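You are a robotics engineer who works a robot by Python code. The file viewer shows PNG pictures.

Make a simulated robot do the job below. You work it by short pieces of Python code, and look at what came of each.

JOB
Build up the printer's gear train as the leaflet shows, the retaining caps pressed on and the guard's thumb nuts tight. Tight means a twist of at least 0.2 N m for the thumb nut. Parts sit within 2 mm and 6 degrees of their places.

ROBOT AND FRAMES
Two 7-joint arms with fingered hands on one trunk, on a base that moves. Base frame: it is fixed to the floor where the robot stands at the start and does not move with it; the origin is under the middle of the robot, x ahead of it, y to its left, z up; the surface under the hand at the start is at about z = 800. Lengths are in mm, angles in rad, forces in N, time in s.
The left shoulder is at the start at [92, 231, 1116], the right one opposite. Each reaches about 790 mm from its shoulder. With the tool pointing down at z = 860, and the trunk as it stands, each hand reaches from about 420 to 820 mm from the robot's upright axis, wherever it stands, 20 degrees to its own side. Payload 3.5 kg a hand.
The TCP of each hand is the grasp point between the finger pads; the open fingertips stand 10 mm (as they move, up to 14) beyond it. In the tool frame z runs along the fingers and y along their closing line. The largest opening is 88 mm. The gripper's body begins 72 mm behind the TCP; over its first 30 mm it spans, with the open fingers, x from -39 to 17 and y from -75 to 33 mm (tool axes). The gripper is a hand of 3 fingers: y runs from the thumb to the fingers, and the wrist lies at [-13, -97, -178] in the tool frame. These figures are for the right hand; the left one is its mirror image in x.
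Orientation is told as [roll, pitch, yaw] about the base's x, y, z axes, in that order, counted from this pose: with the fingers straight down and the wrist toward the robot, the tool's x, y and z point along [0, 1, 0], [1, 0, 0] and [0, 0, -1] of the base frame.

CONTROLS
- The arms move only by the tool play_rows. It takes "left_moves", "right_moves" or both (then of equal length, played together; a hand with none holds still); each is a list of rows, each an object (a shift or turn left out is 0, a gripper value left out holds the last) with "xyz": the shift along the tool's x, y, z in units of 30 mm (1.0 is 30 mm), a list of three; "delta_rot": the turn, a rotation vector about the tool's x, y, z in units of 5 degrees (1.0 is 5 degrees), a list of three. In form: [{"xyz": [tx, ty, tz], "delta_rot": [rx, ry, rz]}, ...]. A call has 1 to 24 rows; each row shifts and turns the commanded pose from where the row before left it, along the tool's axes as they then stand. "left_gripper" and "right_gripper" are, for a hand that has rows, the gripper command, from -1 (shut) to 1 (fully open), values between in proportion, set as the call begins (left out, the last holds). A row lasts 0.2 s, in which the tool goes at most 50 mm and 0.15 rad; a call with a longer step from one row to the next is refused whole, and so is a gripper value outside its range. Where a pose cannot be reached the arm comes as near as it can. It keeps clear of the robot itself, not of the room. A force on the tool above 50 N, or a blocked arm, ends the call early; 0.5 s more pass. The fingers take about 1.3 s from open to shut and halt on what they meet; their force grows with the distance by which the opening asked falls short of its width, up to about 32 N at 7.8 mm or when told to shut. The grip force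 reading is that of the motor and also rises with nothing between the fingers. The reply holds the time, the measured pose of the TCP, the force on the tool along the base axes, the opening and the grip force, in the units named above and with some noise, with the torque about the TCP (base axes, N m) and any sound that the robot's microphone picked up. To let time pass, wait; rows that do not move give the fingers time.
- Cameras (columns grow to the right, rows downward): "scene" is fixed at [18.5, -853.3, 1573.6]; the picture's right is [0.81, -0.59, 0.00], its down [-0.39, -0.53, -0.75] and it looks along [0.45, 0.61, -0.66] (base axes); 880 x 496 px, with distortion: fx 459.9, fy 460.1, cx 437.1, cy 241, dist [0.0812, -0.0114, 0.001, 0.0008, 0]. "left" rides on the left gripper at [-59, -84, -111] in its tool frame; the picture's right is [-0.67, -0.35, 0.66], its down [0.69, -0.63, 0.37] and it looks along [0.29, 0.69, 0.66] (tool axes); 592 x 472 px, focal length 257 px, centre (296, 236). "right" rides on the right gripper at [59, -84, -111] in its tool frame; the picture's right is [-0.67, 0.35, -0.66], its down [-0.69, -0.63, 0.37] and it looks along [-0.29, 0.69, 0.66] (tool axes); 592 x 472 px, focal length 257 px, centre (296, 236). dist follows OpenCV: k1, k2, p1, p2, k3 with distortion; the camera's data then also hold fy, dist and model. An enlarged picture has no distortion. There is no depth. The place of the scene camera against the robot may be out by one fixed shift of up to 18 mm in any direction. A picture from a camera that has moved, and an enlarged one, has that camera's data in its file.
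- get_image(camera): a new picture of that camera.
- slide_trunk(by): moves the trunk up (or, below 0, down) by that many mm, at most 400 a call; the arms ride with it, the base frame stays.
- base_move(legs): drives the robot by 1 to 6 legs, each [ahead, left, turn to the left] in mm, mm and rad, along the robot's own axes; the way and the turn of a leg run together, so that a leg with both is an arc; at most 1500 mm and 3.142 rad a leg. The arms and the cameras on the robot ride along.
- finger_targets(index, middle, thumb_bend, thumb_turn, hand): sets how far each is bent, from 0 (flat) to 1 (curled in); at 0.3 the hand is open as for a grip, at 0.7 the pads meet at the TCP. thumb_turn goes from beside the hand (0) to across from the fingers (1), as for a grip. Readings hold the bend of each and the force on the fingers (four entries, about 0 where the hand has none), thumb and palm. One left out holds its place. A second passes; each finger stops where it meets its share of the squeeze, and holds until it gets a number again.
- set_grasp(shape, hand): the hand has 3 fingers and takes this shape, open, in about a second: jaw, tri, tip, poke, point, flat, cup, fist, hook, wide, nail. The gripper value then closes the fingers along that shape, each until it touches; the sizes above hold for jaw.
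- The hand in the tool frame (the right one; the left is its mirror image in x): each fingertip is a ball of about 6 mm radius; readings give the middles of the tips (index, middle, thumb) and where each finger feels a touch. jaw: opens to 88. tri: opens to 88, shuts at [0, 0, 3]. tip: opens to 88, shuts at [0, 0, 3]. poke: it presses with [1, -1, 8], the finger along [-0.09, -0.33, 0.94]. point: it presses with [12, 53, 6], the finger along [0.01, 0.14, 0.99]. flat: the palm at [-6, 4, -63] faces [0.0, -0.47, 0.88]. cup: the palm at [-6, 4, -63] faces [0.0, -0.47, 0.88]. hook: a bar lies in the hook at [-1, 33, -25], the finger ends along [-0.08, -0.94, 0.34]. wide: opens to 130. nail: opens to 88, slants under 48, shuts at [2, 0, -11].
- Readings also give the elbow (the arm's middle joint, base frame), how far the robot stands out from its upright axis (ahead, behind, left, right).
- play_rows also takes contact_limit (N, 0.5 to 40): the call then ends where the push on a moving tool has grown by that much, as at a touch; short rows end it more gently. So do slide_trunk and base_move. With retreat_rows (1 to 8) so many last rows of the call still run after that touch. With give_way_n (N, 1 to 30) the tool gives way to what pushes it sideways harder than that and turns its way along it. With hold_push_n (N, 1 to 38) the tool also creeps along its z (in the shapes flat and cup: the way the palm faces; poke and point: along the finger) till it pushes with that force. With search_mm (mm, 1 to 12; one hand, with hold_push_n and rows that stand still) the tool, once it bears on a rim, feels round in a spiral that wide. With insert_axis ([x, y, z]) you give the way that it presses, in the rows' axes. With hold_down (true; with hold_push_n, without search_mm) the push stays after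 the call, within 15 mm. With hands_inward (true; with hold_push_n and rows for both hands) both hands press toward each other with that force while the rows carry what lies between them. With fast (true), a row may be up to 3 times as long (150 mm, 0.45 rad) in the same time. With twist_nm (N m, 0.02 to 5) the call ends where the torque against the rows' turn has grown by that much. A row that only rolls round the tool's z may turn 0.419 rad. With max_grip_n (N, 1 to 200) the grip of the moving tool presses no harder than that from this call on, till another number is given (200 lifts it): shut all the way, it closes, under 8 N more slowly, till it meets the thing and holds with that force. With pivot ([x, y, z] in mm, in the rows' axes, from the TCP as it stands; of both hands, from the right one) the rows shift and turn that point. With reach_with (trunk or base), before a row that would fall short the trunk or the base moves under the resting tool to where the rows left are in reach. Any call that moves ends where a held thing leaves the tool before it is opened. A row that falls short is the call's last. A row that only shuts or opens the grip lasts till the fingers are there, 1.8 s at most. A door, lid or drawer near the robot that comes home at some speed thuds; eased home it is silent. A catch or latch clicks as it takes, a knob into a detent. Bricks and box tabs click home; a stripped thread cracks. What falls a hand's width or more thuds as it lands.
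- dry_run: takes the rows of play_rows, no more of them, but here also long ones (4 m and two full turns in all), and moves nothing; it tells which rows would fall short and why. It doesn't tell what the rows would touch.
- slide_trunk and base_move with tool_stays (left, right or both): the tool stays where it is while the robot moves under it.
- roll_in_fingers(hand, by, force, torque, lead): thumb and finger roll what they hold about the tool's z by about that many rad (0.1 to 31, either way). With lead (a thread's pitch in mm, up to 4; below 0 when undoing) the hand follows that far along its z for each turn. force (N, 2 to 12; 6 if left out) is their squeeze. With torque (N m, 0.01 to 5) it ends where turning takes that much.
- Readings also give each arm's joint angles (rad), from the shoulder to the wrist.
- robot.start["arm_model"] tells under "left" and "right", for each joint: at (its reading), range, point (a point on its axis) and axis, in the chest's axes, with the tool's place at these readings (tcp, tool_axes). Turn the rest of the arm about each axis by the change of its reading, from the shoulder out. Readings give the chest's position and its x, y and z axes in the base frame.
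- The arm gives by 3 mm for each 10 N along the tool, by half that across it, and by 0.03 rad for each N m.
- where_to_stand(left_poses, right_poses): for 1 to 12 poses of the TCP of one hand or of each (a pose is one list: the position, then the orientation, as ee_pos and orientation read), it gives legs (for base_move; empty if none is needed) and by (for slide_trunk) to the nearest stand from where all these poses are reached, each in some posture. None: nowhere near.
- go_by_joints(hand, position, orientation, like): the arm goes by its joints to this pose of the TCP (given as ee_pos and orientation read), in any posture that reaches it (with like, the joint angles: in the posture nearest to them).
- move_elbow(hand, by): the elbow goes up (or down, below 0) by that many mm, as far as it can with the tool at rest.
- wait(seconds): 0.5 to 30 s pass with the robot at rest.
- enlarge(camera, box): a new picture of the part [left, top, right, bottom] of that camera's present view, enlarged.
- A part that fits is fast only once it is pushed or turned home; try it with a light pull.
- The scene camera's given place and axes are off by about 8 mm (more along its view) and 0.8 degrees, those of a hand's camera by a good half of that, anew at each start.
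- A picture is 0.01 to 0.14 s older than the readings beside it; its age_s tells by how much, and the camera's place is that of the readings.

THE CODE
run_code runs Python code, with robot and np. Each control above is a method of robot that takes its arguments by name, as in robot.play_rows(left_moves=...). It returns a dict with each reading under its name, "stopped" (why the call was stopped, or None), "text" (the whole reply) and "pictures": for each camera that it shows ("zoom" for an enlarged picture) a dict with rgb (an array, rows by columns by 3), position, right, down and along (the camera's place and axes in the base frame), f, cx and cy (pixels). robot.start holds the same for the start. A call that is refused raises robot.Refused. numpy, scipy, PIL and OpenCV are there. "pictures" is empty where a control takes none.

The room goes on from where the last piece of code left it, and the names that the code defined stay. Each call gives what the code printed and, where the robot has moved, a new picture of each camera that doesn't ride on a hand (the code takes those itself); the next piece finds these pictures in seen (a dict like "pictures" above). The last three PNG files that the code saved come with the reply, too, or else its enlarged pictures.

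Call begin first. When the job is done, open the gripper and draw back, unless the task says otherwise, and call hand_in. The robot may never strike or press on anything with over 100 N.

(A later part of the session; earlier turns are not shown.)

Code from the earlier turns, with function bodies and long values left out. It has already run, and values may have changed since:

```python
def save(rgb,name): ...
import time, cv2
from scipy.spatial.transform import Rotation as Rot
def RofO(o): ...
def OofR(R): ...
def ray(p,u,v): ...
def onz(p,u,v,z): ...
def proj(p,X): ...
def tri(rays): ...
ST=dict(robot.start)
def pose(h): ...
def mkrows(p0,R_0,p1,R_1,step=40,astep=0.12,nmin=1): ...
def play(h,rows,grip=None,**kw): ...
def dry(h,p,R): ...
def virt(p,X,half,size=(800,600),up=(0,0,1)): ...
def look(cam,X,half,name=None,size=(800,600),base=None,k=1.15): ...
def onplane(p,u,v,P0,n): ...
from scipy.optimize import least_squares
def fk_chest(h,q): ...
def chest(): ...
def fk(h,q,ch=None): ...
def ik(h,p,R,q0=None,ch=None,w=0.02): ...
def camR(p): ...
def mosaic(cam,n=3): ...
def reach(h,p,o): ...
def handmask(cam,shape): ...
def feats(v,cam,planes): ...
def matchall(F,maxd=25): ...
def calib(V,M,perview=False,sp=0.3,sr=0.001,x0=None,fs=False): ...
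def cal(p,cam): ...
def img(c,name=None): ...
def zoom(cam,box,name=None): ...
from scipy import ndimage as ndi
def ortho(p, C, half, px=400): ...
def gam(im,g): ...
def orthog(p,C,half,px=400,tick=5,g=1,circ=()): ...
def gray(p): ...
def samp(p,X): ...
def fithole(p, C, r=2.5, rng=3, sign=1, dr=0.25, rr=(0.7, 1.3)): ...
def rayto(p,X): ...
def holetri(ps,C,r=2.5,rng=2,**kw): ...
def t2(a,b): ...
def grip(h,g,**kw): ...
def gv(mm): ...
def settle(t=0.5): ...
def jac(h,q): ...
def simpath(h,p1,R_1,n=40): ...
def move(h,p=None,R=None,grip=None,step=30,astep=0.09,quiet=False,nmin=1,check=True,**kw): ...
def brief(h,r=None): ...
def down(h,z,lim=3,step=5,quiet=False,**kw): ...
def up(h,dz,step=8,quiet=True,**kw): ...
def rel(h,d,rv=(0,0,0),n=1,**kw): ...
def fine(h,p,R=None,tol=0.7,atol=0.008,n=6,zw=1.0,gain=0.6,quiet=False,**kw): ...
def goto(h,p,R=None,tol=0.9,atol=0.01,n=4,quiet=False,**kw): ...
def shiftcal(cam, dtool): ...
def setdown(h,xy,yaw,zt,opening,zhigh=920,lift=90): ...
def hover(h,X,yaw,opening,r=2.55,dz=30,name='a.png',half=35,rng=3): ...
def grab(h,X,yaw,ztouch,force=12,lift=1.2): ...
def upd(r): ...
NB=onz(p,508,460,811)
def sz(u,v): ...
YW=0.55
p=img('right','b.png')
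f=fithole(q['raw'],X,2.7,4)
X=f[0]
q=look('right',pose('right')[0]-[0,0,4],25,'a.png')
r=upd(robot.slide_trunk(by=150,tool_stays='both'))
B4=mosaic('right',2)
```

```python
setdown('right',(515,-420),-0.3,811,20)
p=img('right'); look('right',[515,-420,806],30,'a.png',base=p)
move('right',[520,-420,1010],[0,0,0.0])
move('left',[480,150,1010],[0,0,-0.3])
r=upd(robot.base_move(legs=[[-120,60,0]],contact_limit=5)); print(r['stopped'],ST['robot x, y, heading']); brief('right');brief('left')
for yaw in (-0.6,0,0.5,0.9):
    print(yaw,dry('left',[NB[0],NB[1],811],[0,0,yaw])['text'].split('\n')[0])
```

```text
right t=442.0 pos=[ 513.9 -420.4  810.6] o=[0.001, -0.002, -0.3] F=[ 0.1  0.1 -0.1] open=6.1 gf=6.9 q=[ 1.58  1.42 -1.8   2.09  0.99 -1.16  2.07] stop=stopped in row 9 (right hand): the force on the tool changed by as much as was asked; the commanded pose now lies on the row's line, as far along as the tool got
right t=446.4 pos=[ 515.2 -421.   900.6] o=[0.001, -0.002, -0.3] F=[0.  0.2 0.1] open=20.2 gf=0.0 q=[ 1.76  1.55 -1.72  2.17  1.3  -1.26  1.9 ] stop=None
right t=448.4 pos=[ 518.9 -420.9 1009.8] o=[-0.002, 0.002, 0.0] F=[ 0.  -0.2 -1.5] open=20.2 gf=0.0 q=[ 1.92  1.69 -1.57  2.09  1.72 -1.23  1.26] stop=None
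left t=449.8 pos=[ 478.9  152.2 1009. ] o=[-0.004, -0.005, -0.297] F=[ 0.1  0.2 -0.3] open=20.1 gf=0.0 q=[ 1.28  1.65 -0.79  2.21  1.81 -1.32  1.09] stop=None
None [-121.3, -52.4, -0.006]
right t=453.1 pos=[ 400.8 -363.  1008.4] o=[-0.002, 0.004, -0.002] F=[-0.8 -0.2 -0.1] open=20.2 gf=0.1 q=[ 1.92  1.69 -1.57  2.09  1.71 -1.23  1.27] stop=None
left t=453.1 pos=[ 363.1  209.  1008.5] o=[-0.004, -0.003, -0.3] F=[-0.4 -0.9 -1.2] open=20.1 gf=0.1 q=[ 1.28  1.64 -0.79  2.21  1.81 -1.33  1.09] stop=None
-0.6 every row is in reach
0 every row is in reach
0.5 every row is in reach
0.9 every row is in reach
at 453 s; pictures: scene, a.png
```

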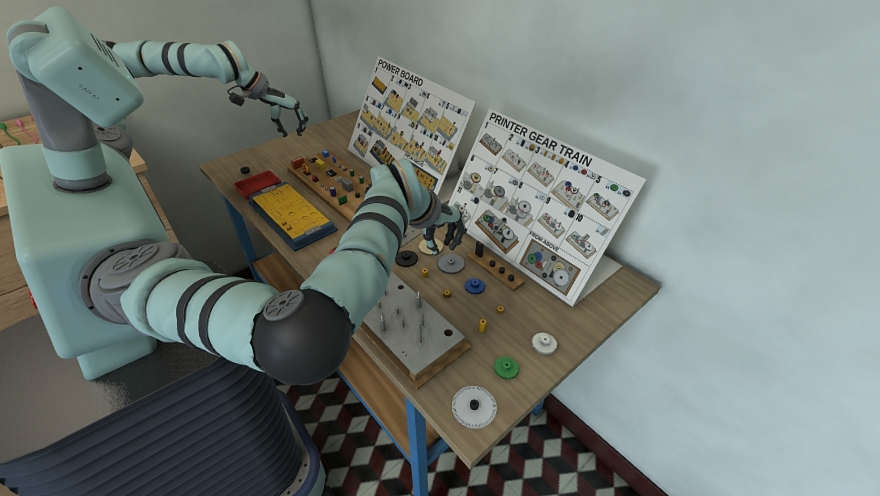

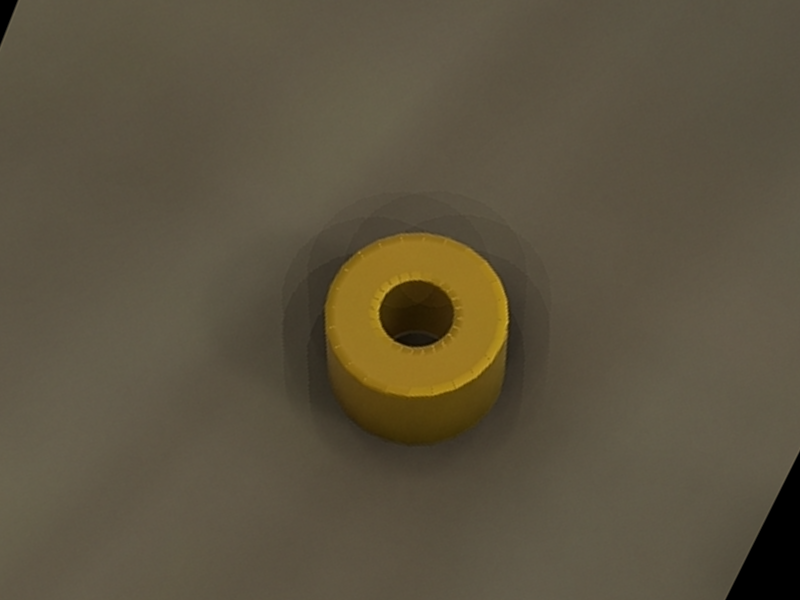

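```python
move('left',[300,420,970],[0,0,0.7])
f,q=hover('left',NB,0.7,40,r=2.6,dz=38,rng=5)
img('left','b.png');
```

```text
left t=456.1 pos=[298.6 421.5 969.3] o=[-0.001, -0.003, 0.7] F=[ 0.5  0.7 -0.9] open=20.1 gf=0.0 q=[ 1.    2.16 -0.94  2.24  1.58 -1.21  1.76] stop=None
hover [277.4 443.9 849.5] (array([276.11, 444.79, 811.  ]), np.float64(3.3300000000000005), np.float32(4.26269))
at 462 s; pictures: scene, a.png, b.png
```

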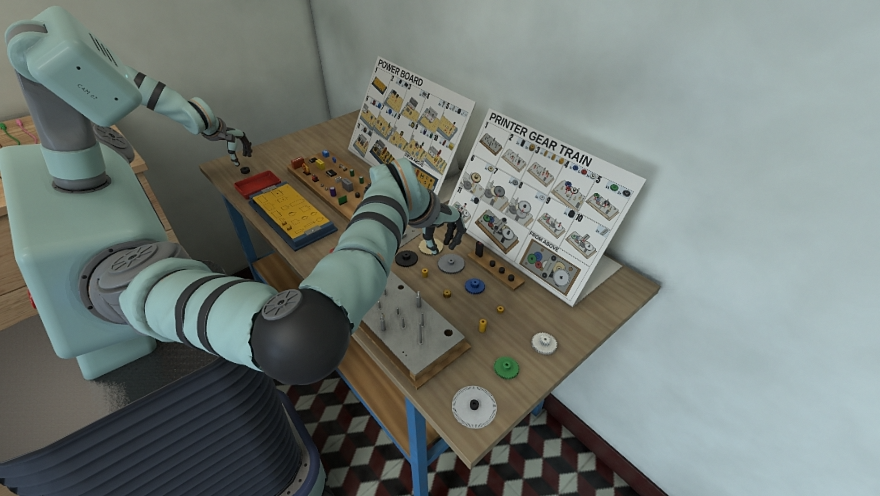

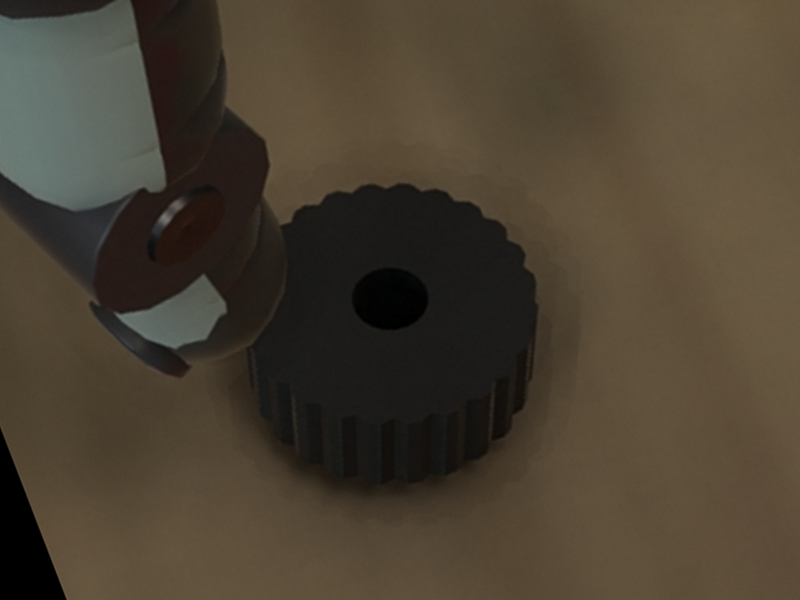

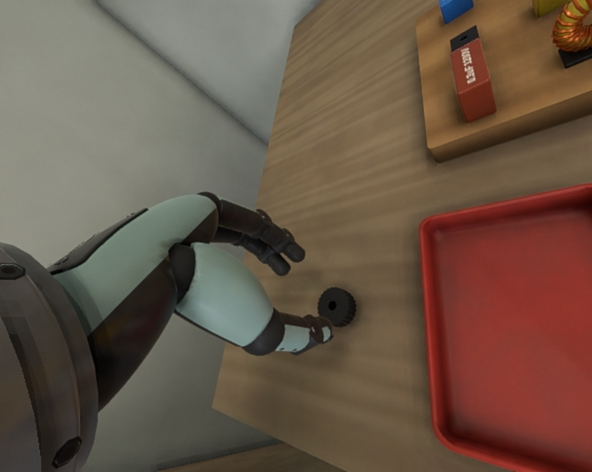

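```python
grab('left',f[0],0.7,810.5,force=10,lift=0.3)
up('left',25,step=5); up('left',110,step=15)
look('left',pose('left')[0]-[0,0,4],30,'a.png')
move('right',[430,-430,1010],[0,0,0.0])
move('left',[330,150,960],[0,0,-0.3])
move('left',[265,-25,940],[0,0,-1.3])
print(dry('left',[265,-25,811],[0,0,-1.3])['text'])
settle(); p=img('left'); save(orthog(p,[280,-60,800],120,720,tick=20),'b.png')
```

```text
left t=467.8 pos=[275.8 444.  810.2] o=[0.0, -0.003, 0.697] F=[ 0.7 -0.5  0.6] open=40.5 gf=0.0 q=[ 0.83  1.95 -1.28  2.19  0.87 -0.96  2.12] stop=stopped in row 10 (left hand): the force on the tool changed by as much as was asked; the commanded pose now lies on the row's line, as far along as the tool got
[None, [11.6, 25.2, 10.0], None]
left t=470.1 pos=[276.5 444.7 809.5] o=[0.0, -0.003, 0.697] F=[-0.1 -0.1 -0.2] open=20.5 gf=7.1 q=[ 0.83  1.95 -1.28  2.2   0.87 -0.96  2.12] stop=None
[[-7.3, 13.5, 2.6], [7.2, 14.5, 3.1], [0.4, -18.2, 1.4]] [[-4.0, 11.8, 2.4], [4.9, 11.2, 3.1], [-0.9, -13.4, 2.0]] [2.0, 2.9, 0.0, 0.1, 4.4, 0.1]
right t=475.0 pos=[ 429.9 -430.5 1009. ] o=[0.0, 0.002, -0.002] F=[0.3 0.3 0. ] open=20.2 gf=0.0 q=[ 1.84  1.72 -1.56  1.87  1.8  -1.12  0.94] stop=None
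left t=478.0 pos=[327.6 150.3 958.3] o=[0.007, -0.003, -0.301] F=[ 1.2 -0.4  0.3] open=19.4 gf=10.0 q=[ 1.26  1.49 -0.86  2.41  1.59 -1.45  1.45] stop=None
left t=480.9 pos=[265.8 -26.  940.6] o=[0.0, -0.002, -1.298] F=[0.2 0.3 0.2] open=18.2 gf=10.4 q=[ 1.37  0.96 -0.94  2.29  1.75 -1.35  0.69] stop=None
every row is in reach
left fingertips at the last pose, as now bent (base frame): [[262.0, -41.0, 808.0], [275.0, -37.0, 808.0], [260.0, -9.0, 809.0]]
at 481 s; pictures: scene, a.png, b.png
```

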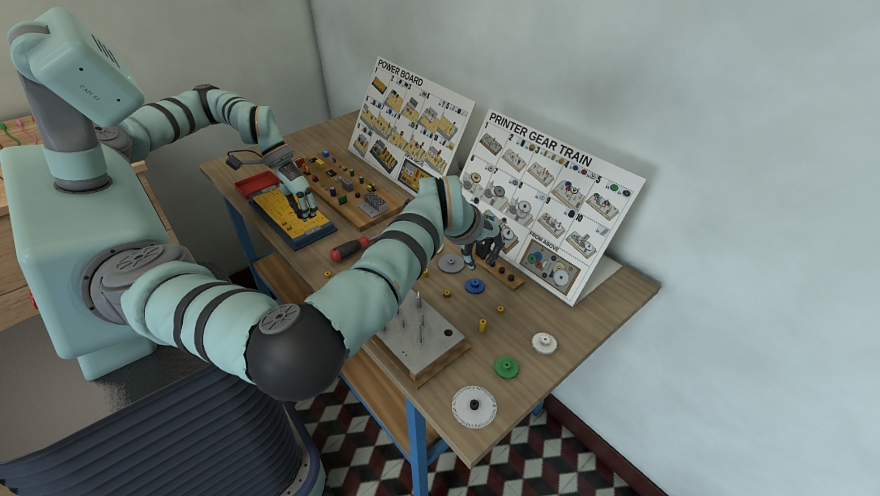

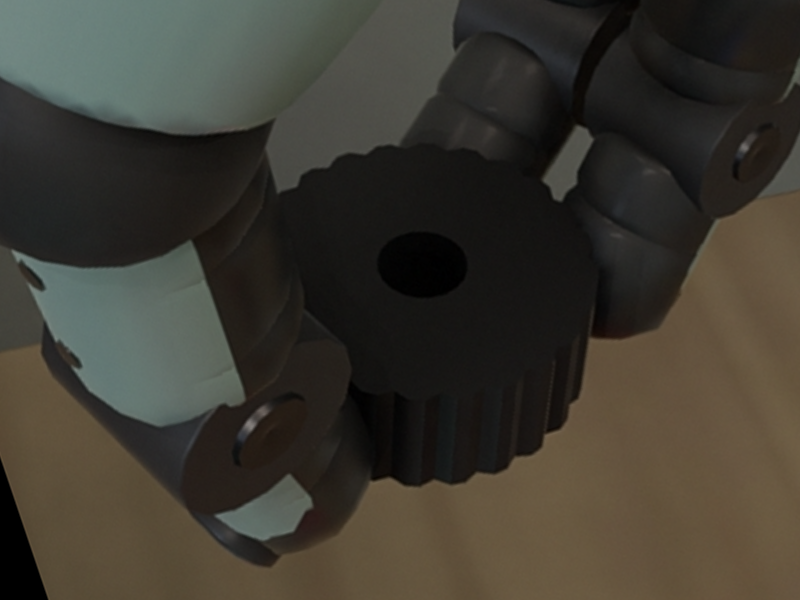

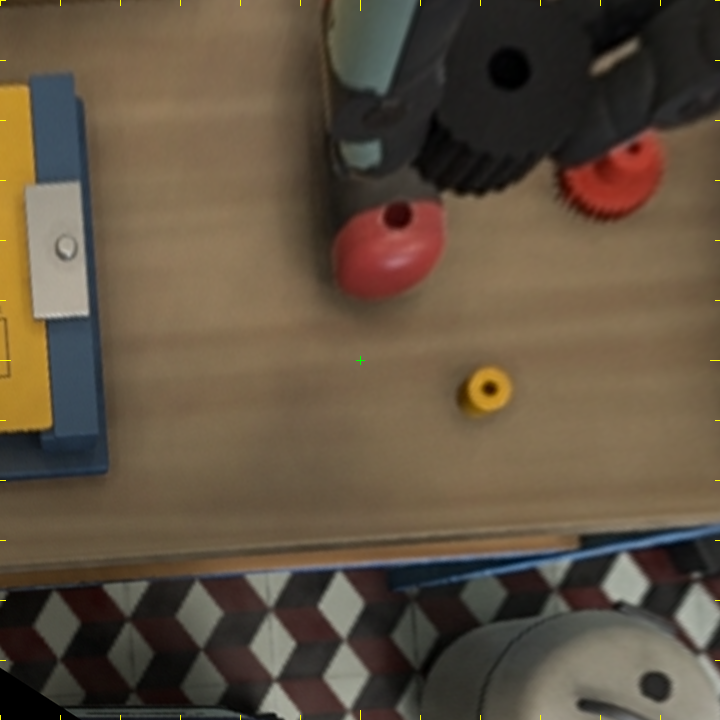

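```python
setdown('left',(258,-38),-1.3,810,36)
move('right',[440,-520,1030],[0,0,0.0])
move('left',[340,-170,930],[0,0,-1.4]); settle()
C1=mosaic('left',3); save(cv2.resize(C1['rgb'],None,fx=0.5,fy=0.5,interpolation=cv2.INTER_AREA),'a.png')
```

```text
left t=489.0 pos=[257.9 -38.3 810.6] o=[-0.003, -0.001, -1.298] F=[-0.6  0.3  1.1] open=18.1 gf=10.5 q=[ 1.06  0.81 -1.08  2.21  1.33 -1.24  0.58] stop=stopped in row 8 (left hand): the force on the tool changed by as much as was asked; the commanded pose now lies on the row's line, as far along as the tool got
left t=493.4 pos=[258.6 -37.8 901.8] o=[-0.003, -0.001, -1.298] F=[ 0.6 -0.2  0.2] open=36.5 gf=0.1 q=[ 1.29  0.89 -1.    2.29  1.59 -1.33  0.72] stop=None
right t=495.5 pos=[ 438.3 -518.5 1032. ] o=[0.0, 0.002, -0.002] F=[ 0.1 -0.8 -0.6] open=20.2 gf=0.0 q=[ 1.8   1.77 -1.52  1.6   2.02 -1.13  0.57] stop=None
left t=498.0 pos=[ 339.9 -170.6  928.7] o=[0.0, 0.001, -1.399] F=[-0.6 -0.3 -0.5] open=36.5 gf=0.1 q=[ 1.53  0.45 -1.03  1.67  1.73 -1.36  0.45] stop=None
at 498 s; pictures: scene, a.png
```

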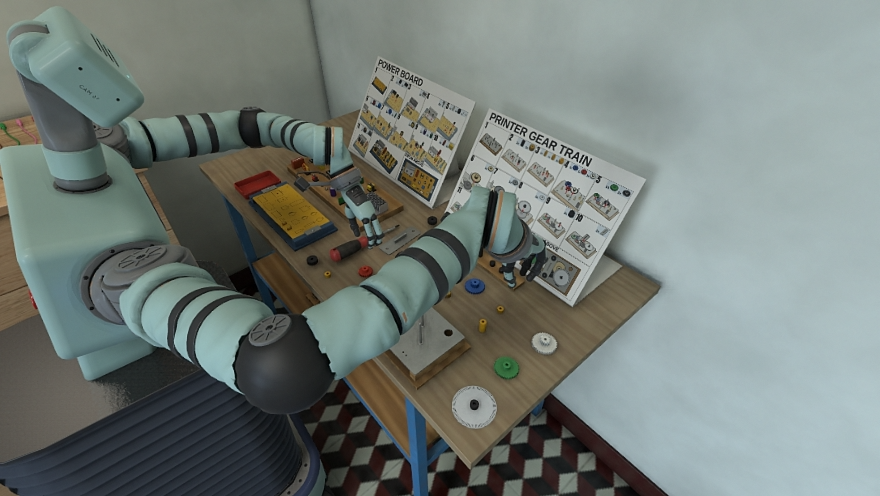

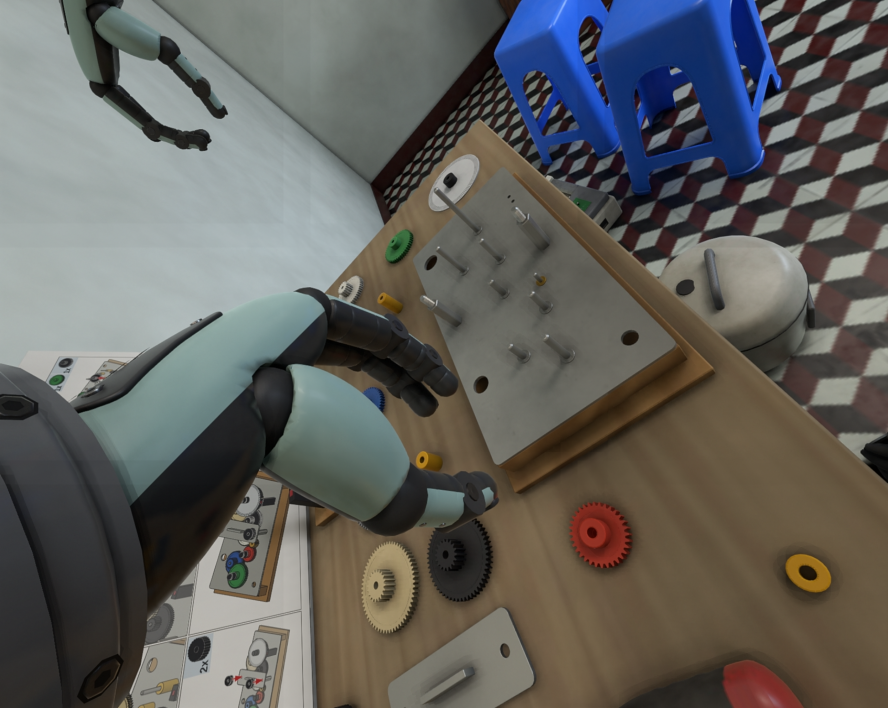

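```python
move('left',[350,80,1000],[0,0,-0.8])
grip('right',gv(24))
PV=[]
for p_,o in [([340,-420,950],[0,0,-0.3]),([330,-330,940],[0,0,-0.6]),([330,-300,940],[0,0,0.2]),([320,-370,950],[0,0,1.0]),([330,-370,950],[0,0,1.6])]:
    try:
        move('right',p_,o); settle(); PV.append(mosaic('right',3))
    except RuntimeError as e: print('skip',p_,o,str(e)[:150])
save(np.vstack([np.hstack([cv2.resize(v['rgb'],(444,354),interpolation=cv2.INTER_AREA) for v in (PV+PV+PV)[k*2:k*2+2]]) for k in range(3)]),'a.png')
```

```text
left t=501.1 pos=[ 350.3   80.3 1000.4] o=[0.004, -0.003, -0.799] F=[0.1 0.2 0.4] open=36.5 gf=0.1 q=[ 1.41  1.28 -0.84  2.18  1.86 -1.39  0.87] stop=None
right t=505.3 pos=[ 342.4 -421.7  950.1] o=[0.005, -0.005, -0.301] F=[-0.1  0.2  0.7] open=24.5 gf=0.0 q=[ 1.69  1.89 -1.55  2.3   1.45 -1.24  1.64] stop=None
right t=508.4 pos=[ 329.1 -328.4  939.1] o=[-0.001, -0.001, -0.595] F=[0.6 0.5 0.6] open=24.3 gf=0.0 q=[ 1.81  1.52 -1.59  2.41  1.64 -1.82  2.52] stop=None
right t=511.9 pos=[ 329.4 -300.7  940.7] o=[-0.005, 0.003, 0.195] F=[ 0.3  1.2 -0.9] open=24.3 gf=0.1 q=[ 1.65  1.69 -1.46  2.41  1.41 -1.14  1.44] stop=None
right t=518.1 pos=[ 320.5 -369.8  951.2] o=[-0.003, -0.003, 1.001] F=[-0.4 -0.3  0.1] open=24.3 gf=0.1 q=[ 1.55  1.88 -1.45  2.08  2.43 -0.91 -0.46] stop=None
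right t=520.8 pos=[ 330.  -370.4  949. ] o=[0.003, -0.001, 1.601] F=[-0.4 -1.1  0.3] open=24.3 gf=0.1 q=[ 1.52  1.68 -1.4   1.8   2.81 -1.4  -0.95] stop=None
at 521 s; pictures: scene, a.png
```

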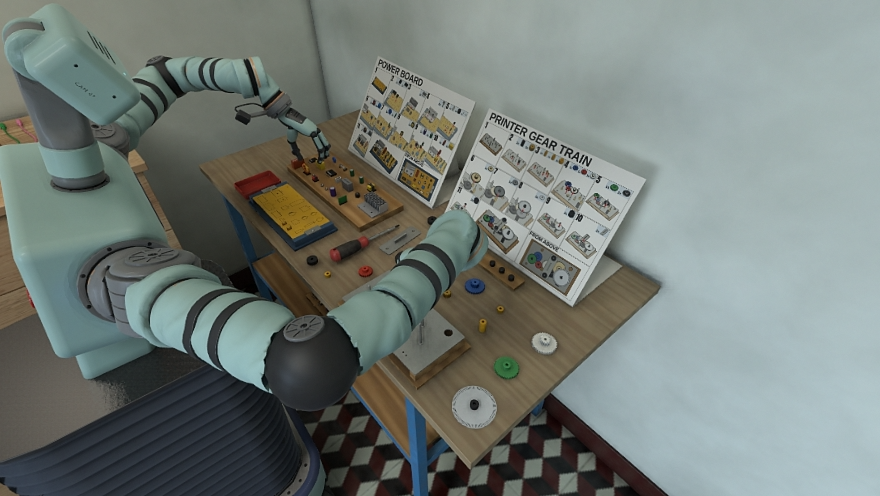

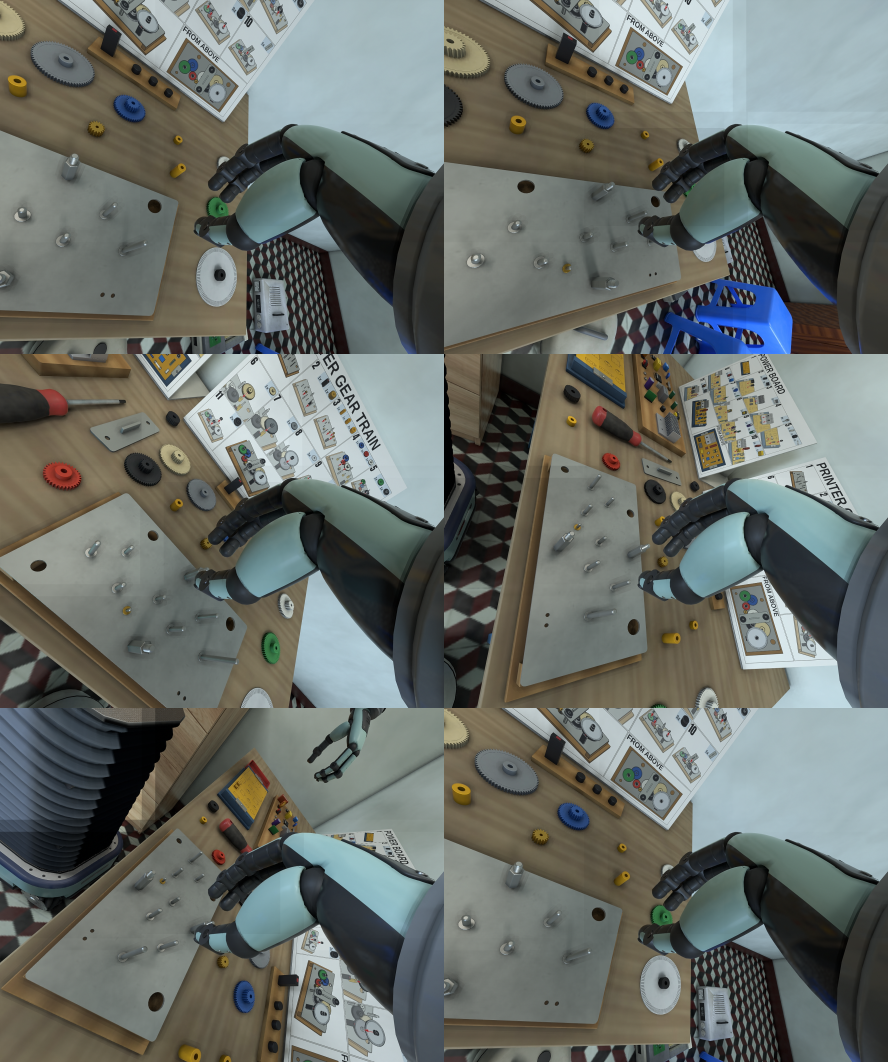

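```python
H={}
for n,a,b,r in [('A',(38,212),(120,115),5),('B',(153,181),(187,159),7),('C',(230,269),(189,273),8),('s1',(179,339),(104,261),1.7),('s2',(185,343),(103,271),1.7)]:
    X,e=tri([ray(PV[2],4*a[0],4*a[1]),ray(PV[3],4*b[0],4*b[1])]); res=holetri([PV[2],PV[3]],X,r,2); H[n]=res[0]; print(n,X,res)
zp=np.mean([H[k][2] for k in H]); print(zp)
save(np.vstack([orthog(v,[335,-325,zp],140,840,tick=10)[180:660] for v in (PV[2],PV[3])]),'a.png')
```

```text
A [ 265.75 -221.03  827.06] (array([ 266.63, -221.05,  826.88]), array([0.3, 0.3]), array([4.95, 4.9 ]), array([9.4, 7. ], dtype=float32))
B [ 368.34 -253.63  827.1 ] (array([ 368.11, -254.36,  826.65]), array([0.26, 0.26]), array([6.9, 6.9]), array([7.1, 6.1], dtype=float32))
C [ 376.4  -415.73  824.02] (array([ 375.23, -415.69,  826.9 ]), array([0.31, 0.31]), array([9.05, 9.05]), array([5.7, 6.5], dtype=float32))
s1 [ 277.46 -399.13  826.92] (array([ 277.15, -399.07,  826.84]), array([0.27, 0.27]), array([1.75, 1.75]), array([7.3, 8.1], dtype=float32))
s2 [ 278.6  -407.92  826.45] (array([ 277.81, -408.17,  826.75]), array([0.27, 0.27]), array([1.7 , 1.75]), array([7.2, 8. ], dtype=float32))
826.8049511652122
at 521 s; pictures: a.png
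```

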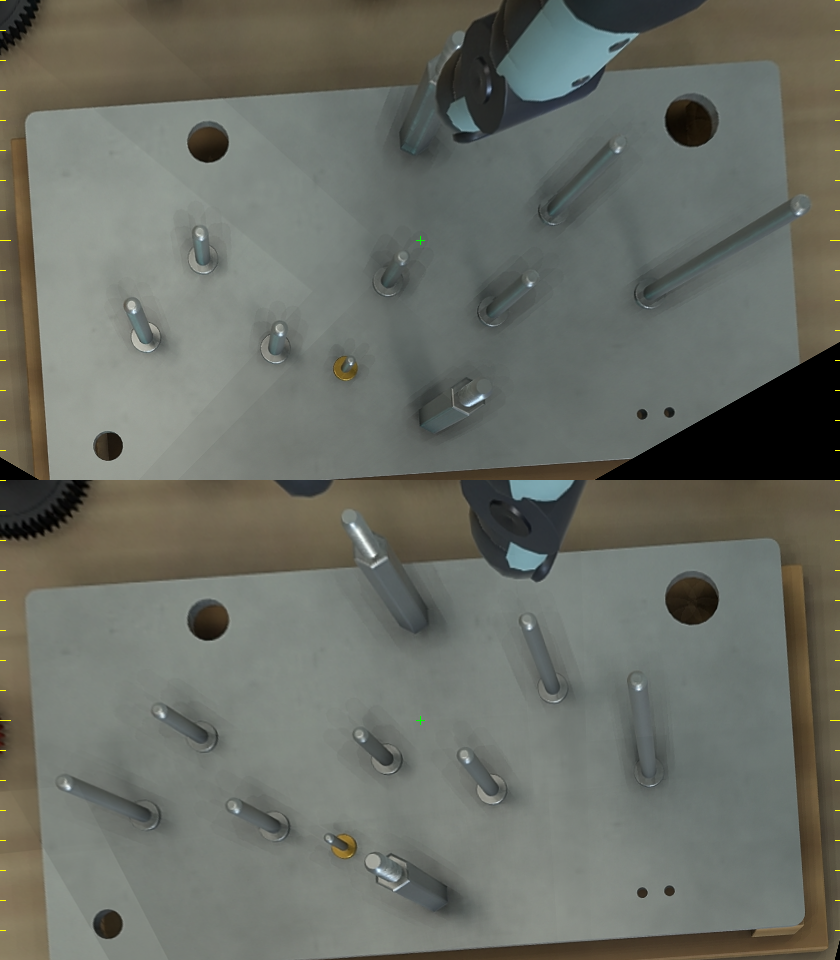

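```python
HR={'A':4.93,'B':6.9,'C':9.03,'s1':1.73,'s2':1.73}
for k in H: H[k][2]=826.8
def inview(p,X,m=20):
    u,v=proj(p,X); Hh,W=p['rgb'].shape[:2]
    return (np.array(X)-p['position'])@p['along']>20 and m<u<W-m and m<v<Hh-m
def register(p,obs,sp=2.0,sr=0.003):
    # obs: list of (model point, observed world point on its ray); returns corrected picture
    Rc=camR(p); P=np.array(p['position'])
    dirs=[(Rc.T@(np.array(o)-P))/np.linalg.norm(np.array(o)-P) for m,o in obs]
    def res(x):
        R=Rot.from_rotvec(x[3:]/1000).as_matrix()@Rc; out=[]
        for (m,o),d in zip(obs,dirs): out.append(np.cross(np.array(m)-P-x[:3],R@d)/0.07)
        return np.r_[np.concatenate(out),x[:3]/sp,x[3:]/1000/sr]
    s=least_squares(res,np.zeros(6),loss='soft_l1'); q=dict(p); q['position']=P+s.x[:3]
    R=Rot.from_rotvec(s.x[3:]/1000).as_matrix()@Rc; q['right'],q['down'],q['along']=R.T
    q['reg']=s.x; q['rms']=np.abs(s.fun[:-6]).max()*0.07
    return q
def regholes(p,rng=2.5,thr=4.5):
    obs=[]
    for k in H:
        if inview(p,H[k]):
            f=fithole(p,H[k],HR[k],rng,rr=(0.95,1.05))
            if f[2]>thr: obs.append((H[k],f[0]))
    q=register(p,obs); print(len(obs),q['reg'],round(q['rms'],2)); return q
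PVr=[regholes(v) for v in PV]; C1r=regholes(C1,rng=4,thr=3.5)
def o2w(u,v): return np.array([335-(v-240)/3,-325-(u-420)/3,zp])
T0={'green':((132,305),(64,302)),'blue':((200,233),(158,230)),'red':((280,328),(233,325)),'motor':((351,361),(328,358)),'white':((403,258),(360,254)),'black':((532,277),(465,275)),'cream':((618,146),(528,140)),'gray':((801,204),(637,199)),'sN':((483,389),(375,382)),'sF':((458,38),(349,37))}
TIP={}
for k,(a,b) in T0.items():
    TIP[k],e=tri([rayto(PVr[2],o2w(*a)-(PV[2]['position']-PVr[2]['position'])),rayto(PVr[3],o2w(*b)-(PV[3]['position']-PVr[3]['position']))]); print(k,TIP[k],np.round(e,2))
save(np.vstack([np.hstack([orthog(v,TIP[k],5,100,tick=1) for k in TIP]) for v in PVr+[C1r]]),'a.png')
```

```text
3 [-0.13  0.25  1.03 -0.07 -0.49 -1.46] 0.01
4 [-0.02  0.15 -0.66  0.13 -0.33 -1.21] 0.02
5 [ 0.12 -0.24  0.06  0.88 -0.74  0.07] 0.03
5 [-0.51 -0.45 -0.5   1.91 -1.32  0.23] 0.05
4 [ 0.77 -0.29 -0.3   1.1   1.49 -0.16] 0.04
5 [-3.18  5.08  1.84  0.72  0.    0.65] 0.05
green [ 302.81 -233.83  856.38] [0.16 0.16]
blue [ 328.66 -252.88  845.65] [0.05 0.05]
red [ 299.02 -277.1   847.7 ] [0.1 0.1]
motor [ 292.   -300.4   837.18] [0. 0.]
white [ 321.08 -314.67  845.91] [0.08 0.08]
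black [ 311.2  -349.6   855.29] [0.27 0.27]
cream [ 344.88 -369.86  863.53] [0.28 0.28]
gray [ 317.38 -401.7   885.31] [0. 0.]
sN [ 275.88 -329.95  869.81] [0.17 0.17]
sF [ 369.16 -323.05  870.22] [0.21 0.21]
at 521 s; pictures: a.png
```

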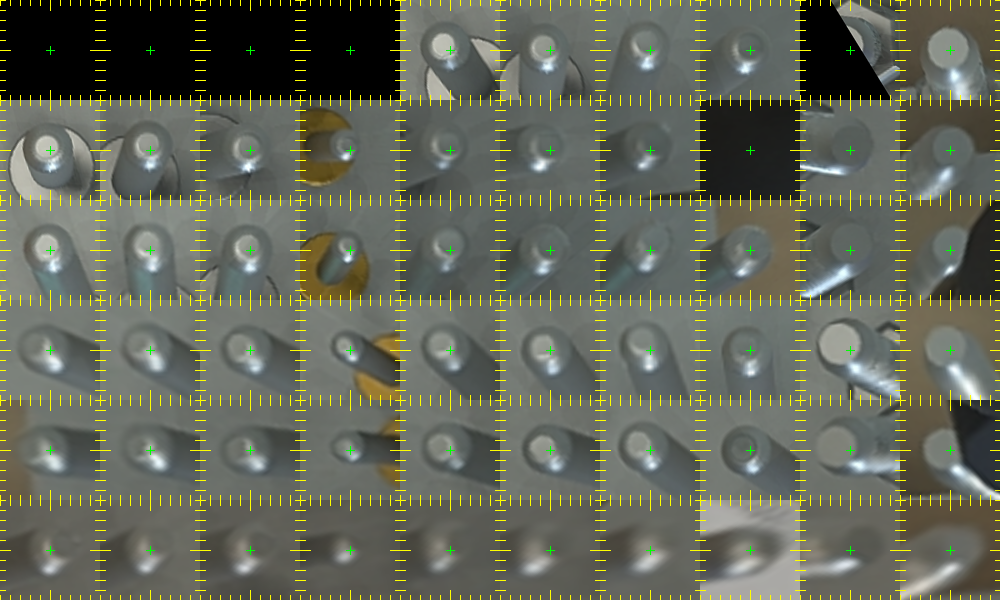

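```python
def fitedge(p,C,r,rng=1.2,dr=0.2,arc=None,rr=(0.9,1.1)):
    th=np.linspace(0,2*np.pi,64,endpoint=False)
    if arc is not None: th=arc
    U=np.c_[np.cos(th),np.sin(th),0*th]; C=np.array(C,float); best=(-1,)
    g=np.arange(-rng,rng+1e-6,0.08);G=np.stack(np.meshgrid(g,g,[0],indexing='ij'),-1).reshape(-1,3)+C
    for r_ in np.linspace(r*rr[0],r*rr[1],11):
        d=np.abs(samp(p,G[:,None]+U*(r_+dr))-samp(p,G[:,None]+U*(r_-dr)))
        sc=np.sqrt(d).mean(1);k=sc.argmax()
        if sc[k]>best[0]: best=(sc[k],G[k],r_)
    return best[1],best[2],best[0]
PIN={}
for k in TIP:
    if k in('sN','sF'):
        C=TIP[k]+[0.4,0.4,0.3]; r=2.1
    else:
        C=np.array([TIP[k][0]+0.4,TIP[k][1]+0.4,827.8]); r=4.0 if k=='motor' else 4.6
    fs=[(v,fitedge(v,C,r)) for v in PVr if inview(v,C)]
    fs=[(v,f) for v,f in fs if f[2]>2.6]
    if len(fs)>=2:
        X,e=tri([rayto(v,f[0]) for v,f in fs]); print(k,X,np.round(e,2),np.round([f[1] for v,f in fs],2),np.round([f[2] for v,f in fs],1)); PIN[k]=X
    else: print(k,'few')
save(np.vstack([np.hstack([orthog(v,PIN.get(k,TIP[k]),6,100,tick=3,circ=[2.1 if k[0]=='s' else 4.6]) for k in TIP]) for v in PVr]),'a.png')
```

```text
green [ 302.69 -233.76  827.4 ] [0.02 0.02] [4.78 4.78] [5.9 5. ]
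blue [ 329.07 -252.97  827.  ] [0.03 0.03] [4.97 5.06] [4.8 3.6]
red [ 298.95 -276.93  827.49] [0.09 0.13 0.08] [4.88 4.97 4.69] [4.5 4.2 2.8]
motor [ 292.49 -299.96  826.95] [0.25 0.1  0.11 0.12] [4.   4.16 4.4  4.32] [3.7 3.5 3.4 3. ]
white [ 321.34 -314.3   827.49] [0.08 0.2  0.12 0.04] [4.78 5.06 4.69 4.69] [5.7 2.6 3.2 2.9]
black [ 311.2  -349.19  827.7 ] [0.09 0.11 0.04 0.04] [4.78 5.06 4.78 4.78] [4.4 2.8 3.8 3.9]
cream [ 344.93 -369.51  827.47] [0.08 0.11 0.05] [4.97 4.69 4.78] [3.1 2.7 3.7]
gray [ 317.1  -401.46  827.8 ] [0.04 0.04] [4.97 4.78] [2.6 3.4]
sN [ 275.71 -328.93  869.97] [0.72 0.69 0.7  0.52] [1.89 2.27 2.02 2.02] [3.3 2.7 5.9 3.7]
sF [ 368.88 -322.92  871.06] [0.04 0.12 0.13 0.08 0.15] [2.02 2.02 1.89 2.02 1.89] [5.9 3.4 3.9 3.5 4.6]
at 521 s; pictures: a.png
```

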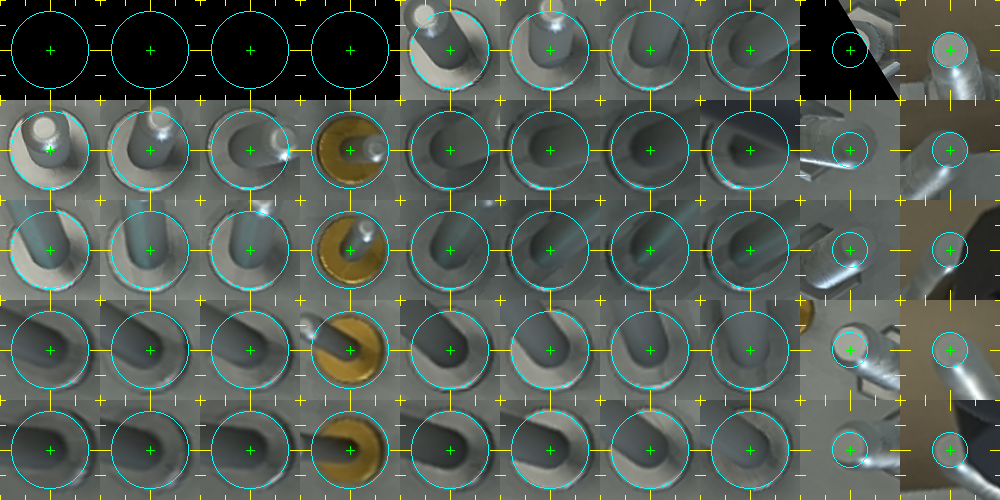

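```python
PIN={'green':(302.7,-233.8,856.8),'blue':(329.0,-252.9,846),'red':(299.0,-276.9,848),'motor':(292.4,-300.0,837.5),'white':(321.3,-314.3,846.2),'black':(311.2,-349.2,855.6),'cream':(344.9,-369.5,863.8),'gray':(317.2,-401.4,885.6),'sN':(276.0,-329.3,871),'sF':(368.9,-322.9,871)}
PIN={k:np.array(v) for k,v in PIN.items()}
move('right',[400,-340,970],[0,0,0.7])
move('right',[560,-290,920],[0,0,0.6],step=20); settle()
XS=np.array([598,-262,835.]); D1=look('right',XS,40,'a.png')
move('right',[560,-250,920],[0,0,-0.5],step=20); settle()
D2=look('right',XS,40,'b.png'); img('right','c.png');
```

```text
right t=525.5 pos=[ 401.6 -338.7  970.7] o=[-0.003, -0.004, 0.7] F=[-0.2  0.5 -0.3] open=24.3 gf=0.0 q=[ 1.71  1.65 -1.5   1.94  2.1  -0.89  0.13] stop=None
right t=528.2 pos=[ 556.6 -289.5  919.5] o=[0.001, 0.004, 0.602] F=[-0.3  0.5  0. ] open=24.3 gf=0.0 q=[ 1.67  1.09 -1.51  1.24  2.1  -0.89  0.07] stop=None
right t=535.0 pos=[ 562.4 -252.   917.6] o=[-0.003, 0.001, -0.503] F=[-0.4 -0.6  0.1] open=24.3 gf=0.0 q=[ 1.98  0.82 -1.96  1.32  1.68 -1.23  1.9 ] stop=None
at 535 s; pictures: scene, a.png, b.png, c.png
```

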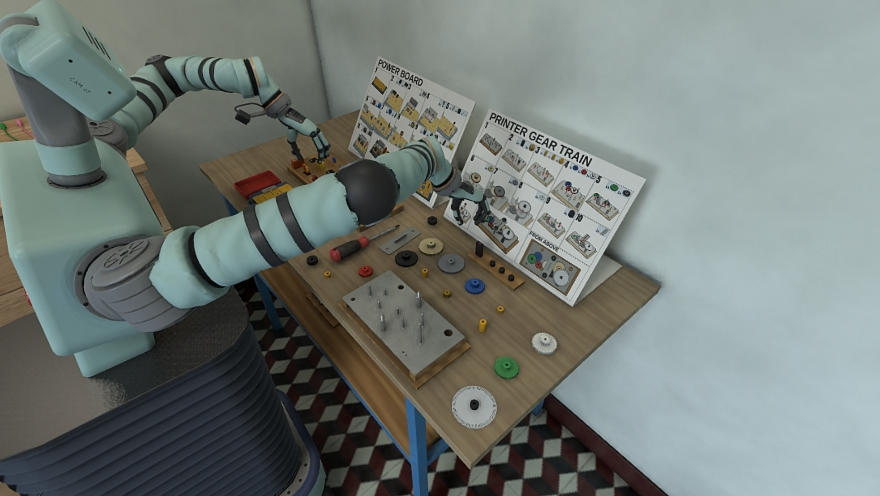

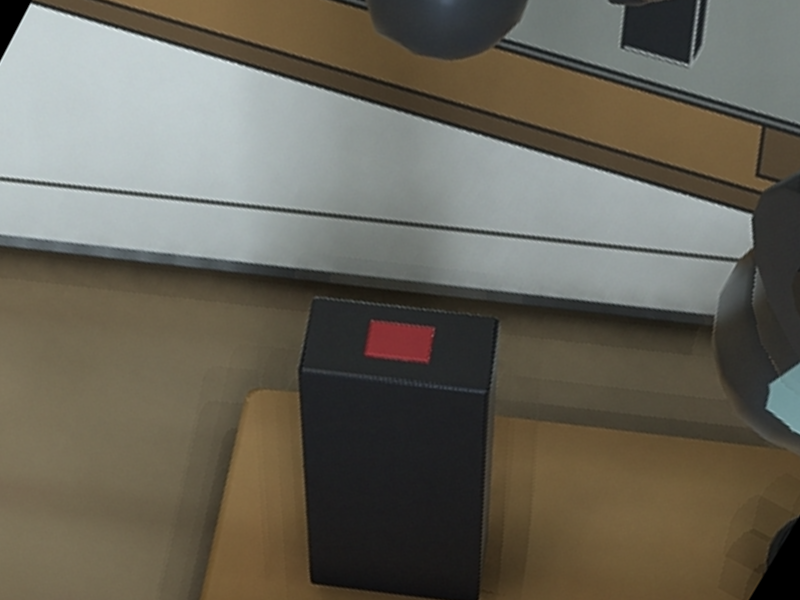

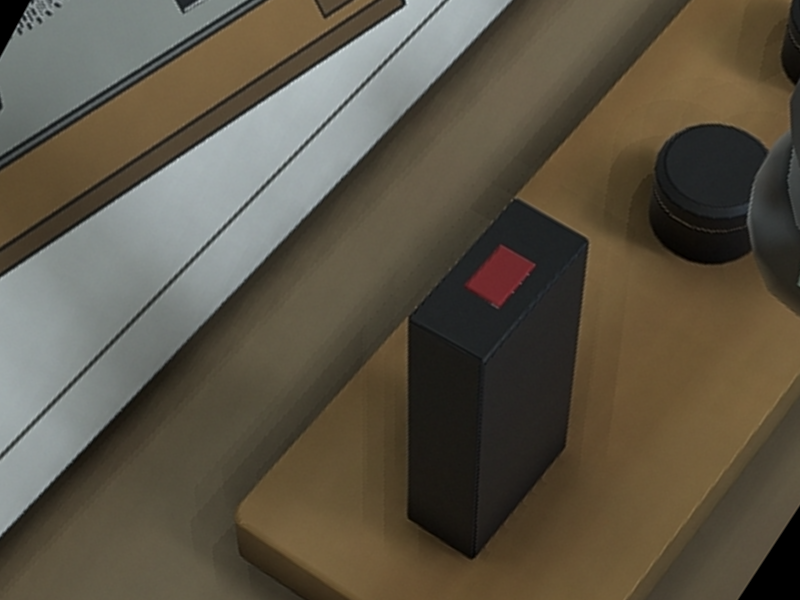

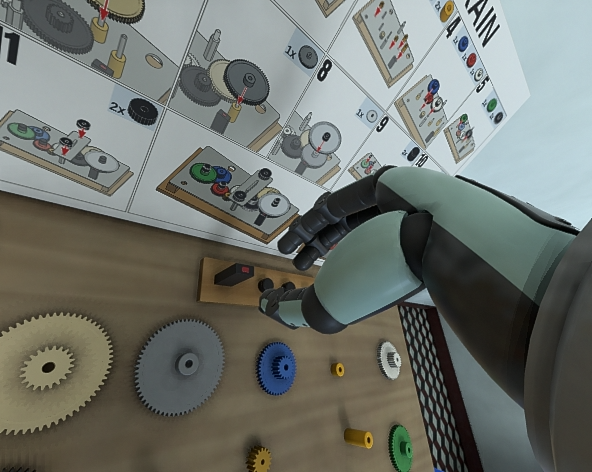

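```python
cs={}
for n,a,b in [('nl',(300,369),(482,360)),('nr',(489,391),(588,240)),('fr',(498,319),(516,199)),('fl',(314,297),(410,317)),('nlb',(311,583),(473,558)),('nrb',(479,603),(566,447))]:
    cs[n],e=tri([ray(D1,*a),ray(D2,*b)]); print(n,cs[n],np.round(e,2))
SC=np.mean([cs[k] for k in('nl','nr','fr','fl')],0); d=(cs['nl']+cs['fl']-cs['nr']-cs['fr'])/2
syaw=np.arctan2(-d[0],d[1]); print(SC,np.linalg.norm(d),np.linalg.norm(cs['fl']-cs['nl']),syaw)
d=H['s1']-H['s2']; print('holes',(H['s1']+H['s2'])/2,np.arctan2(-d[0],d[1]),np.linalg.norm(d))
d=PIN['sF']-PIN['sN']; print(np.arctan2(d[1],d[0]))
print(dry('right',[SC[0],SC[1],835],[0,0,syaw])['text'])
```

```text
nl [ 582.51 -256.34  844.25] [1.1 1.1]
nr [ 583.82 -273.98  843.9 ] [0.95 0.95]
fr [ 592.19 -273.24  843.96] [0.97 0.97]
fl [ 590.8  -255.65  844.37] [0.99 0.99]
nlb [ 582.24 -256.33  805.71] [1.12 1.12]
nrb [ 583.69 -274.08  805.1 ] [0.88 0.88]
[ 587.33 -264.8   844.12] 17.670098533971945 8.325485522075303 0.07666791903398266
holes [ 277.48 -403.62  826.8 ] 0.07264604615028435 9.118196018314197
0.0687826040449823
every row is in reach
right fingertips at the last pose, as now bent (base frame): [[604.0, -255.0, 834.0], [605.0, -270.0, 834.0], [569.0, -266.0, 834.0]]
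at 535 s; pictures: scene
```

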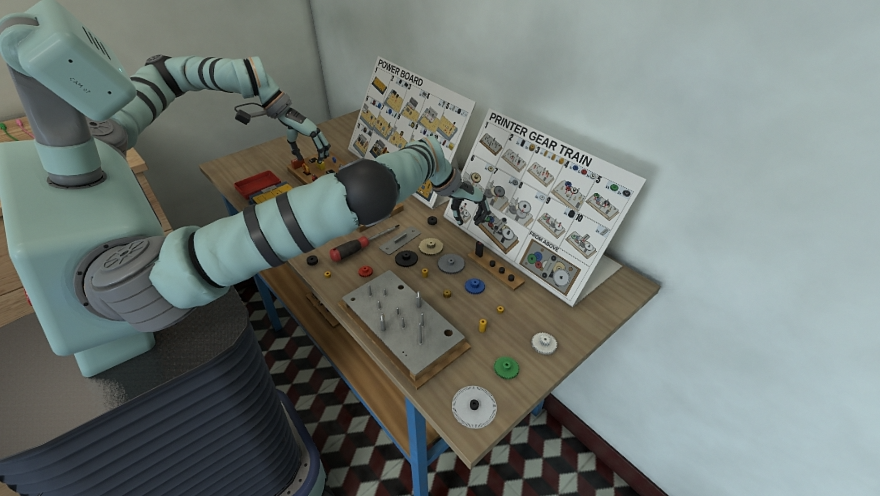

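```python
def redc(p,X,half=14):
    q=look('right',X,half,base=p); z=q['raw']; a=z['rgb'].astype(float)
    m=(a[...,0]>1.7*a[...,1]+10)&(a[...,0]>1.5*a[...,2])&(np.abs(a[...,1]-a[...,2])<25)
    lab,n=ndi.label(m); k=np.argmax(np.bincount(lab.ravel())[1:])+1; v,u=ndi.center_of_mass(lab==k)
    return ray(z,u+.5,v+.5),q
YW=0.075
grip('right',gv(24))
move('right',[560,-265,935],[0,0,YW],step=15)
RS=[]
for P_ in ([560,-265,935],[586,-265,915],[586,-265,880],[586,-265,864]):
    r=move('right',P_,[0,0,YW],step=5,contact_limit=3); assert not r['stopped']; settle()
    ry,q=redc(img('right'),SC+[0,0,2],20); RS.append(ry); print(ry[0]+ry[1]*(846-ry[0][2])/ry[1][2])
print(tri(RS)); save(q['rgb'],'a.png')
```

```text
right t=539.1 pos=[ 559.9 -264.2  938.1] o=[0.0, -0.001, 0.071] F=[ 0.1 -1.  -0.3] open=24.3 gf=0.1 q=[ 1.88  1.03 -1.78  1.4   1.66 -0.91  1.11] stop=None
right t=539.8 pos=[ 560.3 -265.6  934. ] o=[0.001, -0.002, 0.08] F=[ 0.2 -0.4  0.3] open=24.3 gf=0.1 q=[ 1.87  1.03 -1.77  1.39  1.66 -0.9   1.09] stop=None
[ 586.13 -263.83  846.  ]
right t=542.2 pos=[ 586.2 -263.9  915.8] o=[0.001, 0.002, 0.07] F=[0.3 0.5 0.2] open=24.3 gf=0.1 q=[ 1.83  0.93 -1.78  1.22  1.71 -0.86  0.99] stop=None
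[ 587.69 -264.85  846.  ]
right t=544.7 pos=[ 587.3 -266.3  879. ] o=[-0.004, 0.0, 0.076] F=[-0.4  0.7  0.2] open=24.3 gf=0.0 q=[ 1.77  0.9  -1.78  1.2   1.62 -0.79  1.01] stop=None
[ 587.36 -264.39  846.  ]
right t=546.5 pos=[ 584.3 -265.1  864.8] o=[-0.004, 0.0, 0.076] F=[0. 0. 0.] open=24.3 gf=0.1 q=[ 1.74  0.89 -1.79  1.2   1.58 -0.77  1.03] stop=None
[ 586.79 -264.78  846.  ]
(array([ 587.27, -264.59,  845.56]), [0.9366897499200886, 0.6465726286331234, 0.32784658770435615, 0.38930439607548767])
at 547 s; pictures: scene, a.png
```

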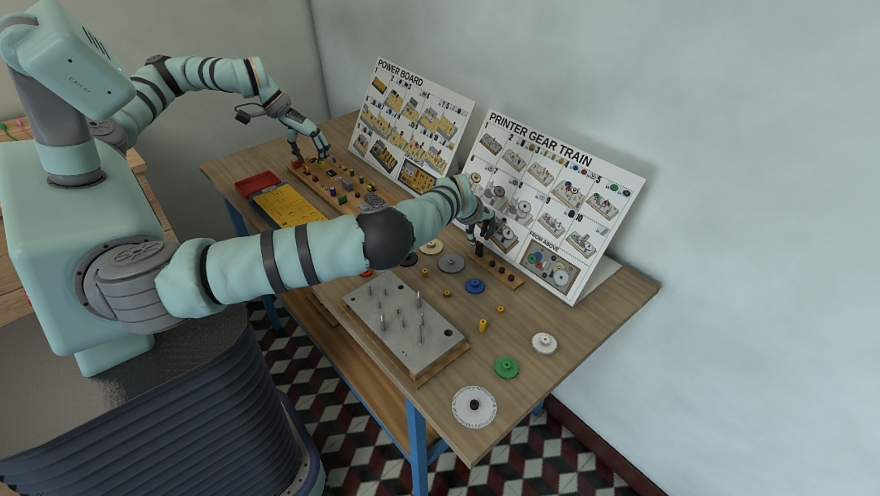

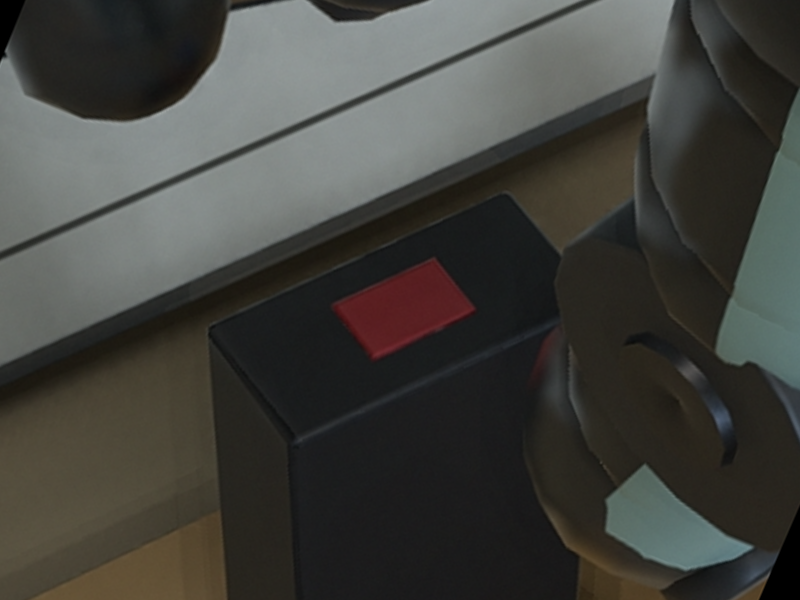

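```python
X=np.array([587.1,-264.7,845.5])
fine('right',[X[0],X[1],862],[0,0,YW],zw=0.3)
r=down('right',833,lim=2,step=3); assert not r['stopped']
fine('right',[X[0],X[1],833],[0,0,YW],zw=0.3,tol=0.6,contact_limit=3)
look('right',X-[0,0,10],25,'a.png')
grip('right',-1,max_grip_n=14); settle(); brief('right'); print(ST['right_fingertips'],ST.get('right_touch'),ST['right_finger forces'])
ZS=pose('right')[0][2]
look('right',X-[0,0,10],25,'b.png')
r=up('right',14,step=2,contact_limit=12,quiet=False)
look('right',X-[0,0,5],30,'c.png');
```

```text
right t=547.5 pos=[ 587.1 -265.1  862.1] o=[-0.004, 0.0, 0.076] F=[0.3 0.5 0.4] open=24.3 gf=0.1 q=[ 1.74  0.88 -1.78  1.19  1.59 -0.77  1.02] stop=None
right t=549.9 pos=[ 588.5 -262.5  833.1] o=[0.006, -0.006, 0.077] F=[ 0.6 -1.1  0.5] open=24.3 gf=0.1 q=[ 1.68  0.85 -1.78  1.15  1.53 -0.71  1.03] stop=None
right t=550.9 pos=[ 587.3 -265.2  832.8] o=[-0.004, 0.003, 0.076] F=[0.8 0.  0.4] open=24.3 gf=0.1 q=[ 1.68  0.85 -1.78  1.15  1.54 -0.72  1.02] stop=None
right t=552.7 pos=[ 587.6 -265.1  832.7] o=[-0.004, 0.003, 0.078] F=[ 1.5 -0.2  0.8] open=5.4 gf=13.6 q=[ 1.68  0.85 -1.78  1.15  1.54 -0.72  1.02] stop=None
[[7.6, 7.3, 3.3], [-7.7, 6.2, 3.1], [-0.3, -9.3, 2.1]] [[8.3, 3.9, 4.1], [-7.4, 4.2, 4.1], [0.4, -5.8, 1.8]] [7.1, 6.7, 0.0, 0.1, 12.6, 0.0]
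right t=554.5 pos=[ 586.4 -264.4  847.4] o=[-0.004, 0.003, 0.078] F=[ 0.3 -0.1 -0.4] open=6.0 gf=13.3 q=[ 1.72  0.86 -1.81  1.17  1.58 -0.73  1.02] stop=None
at 555 s; pictures: scene, a.png, b.png, c.png
```

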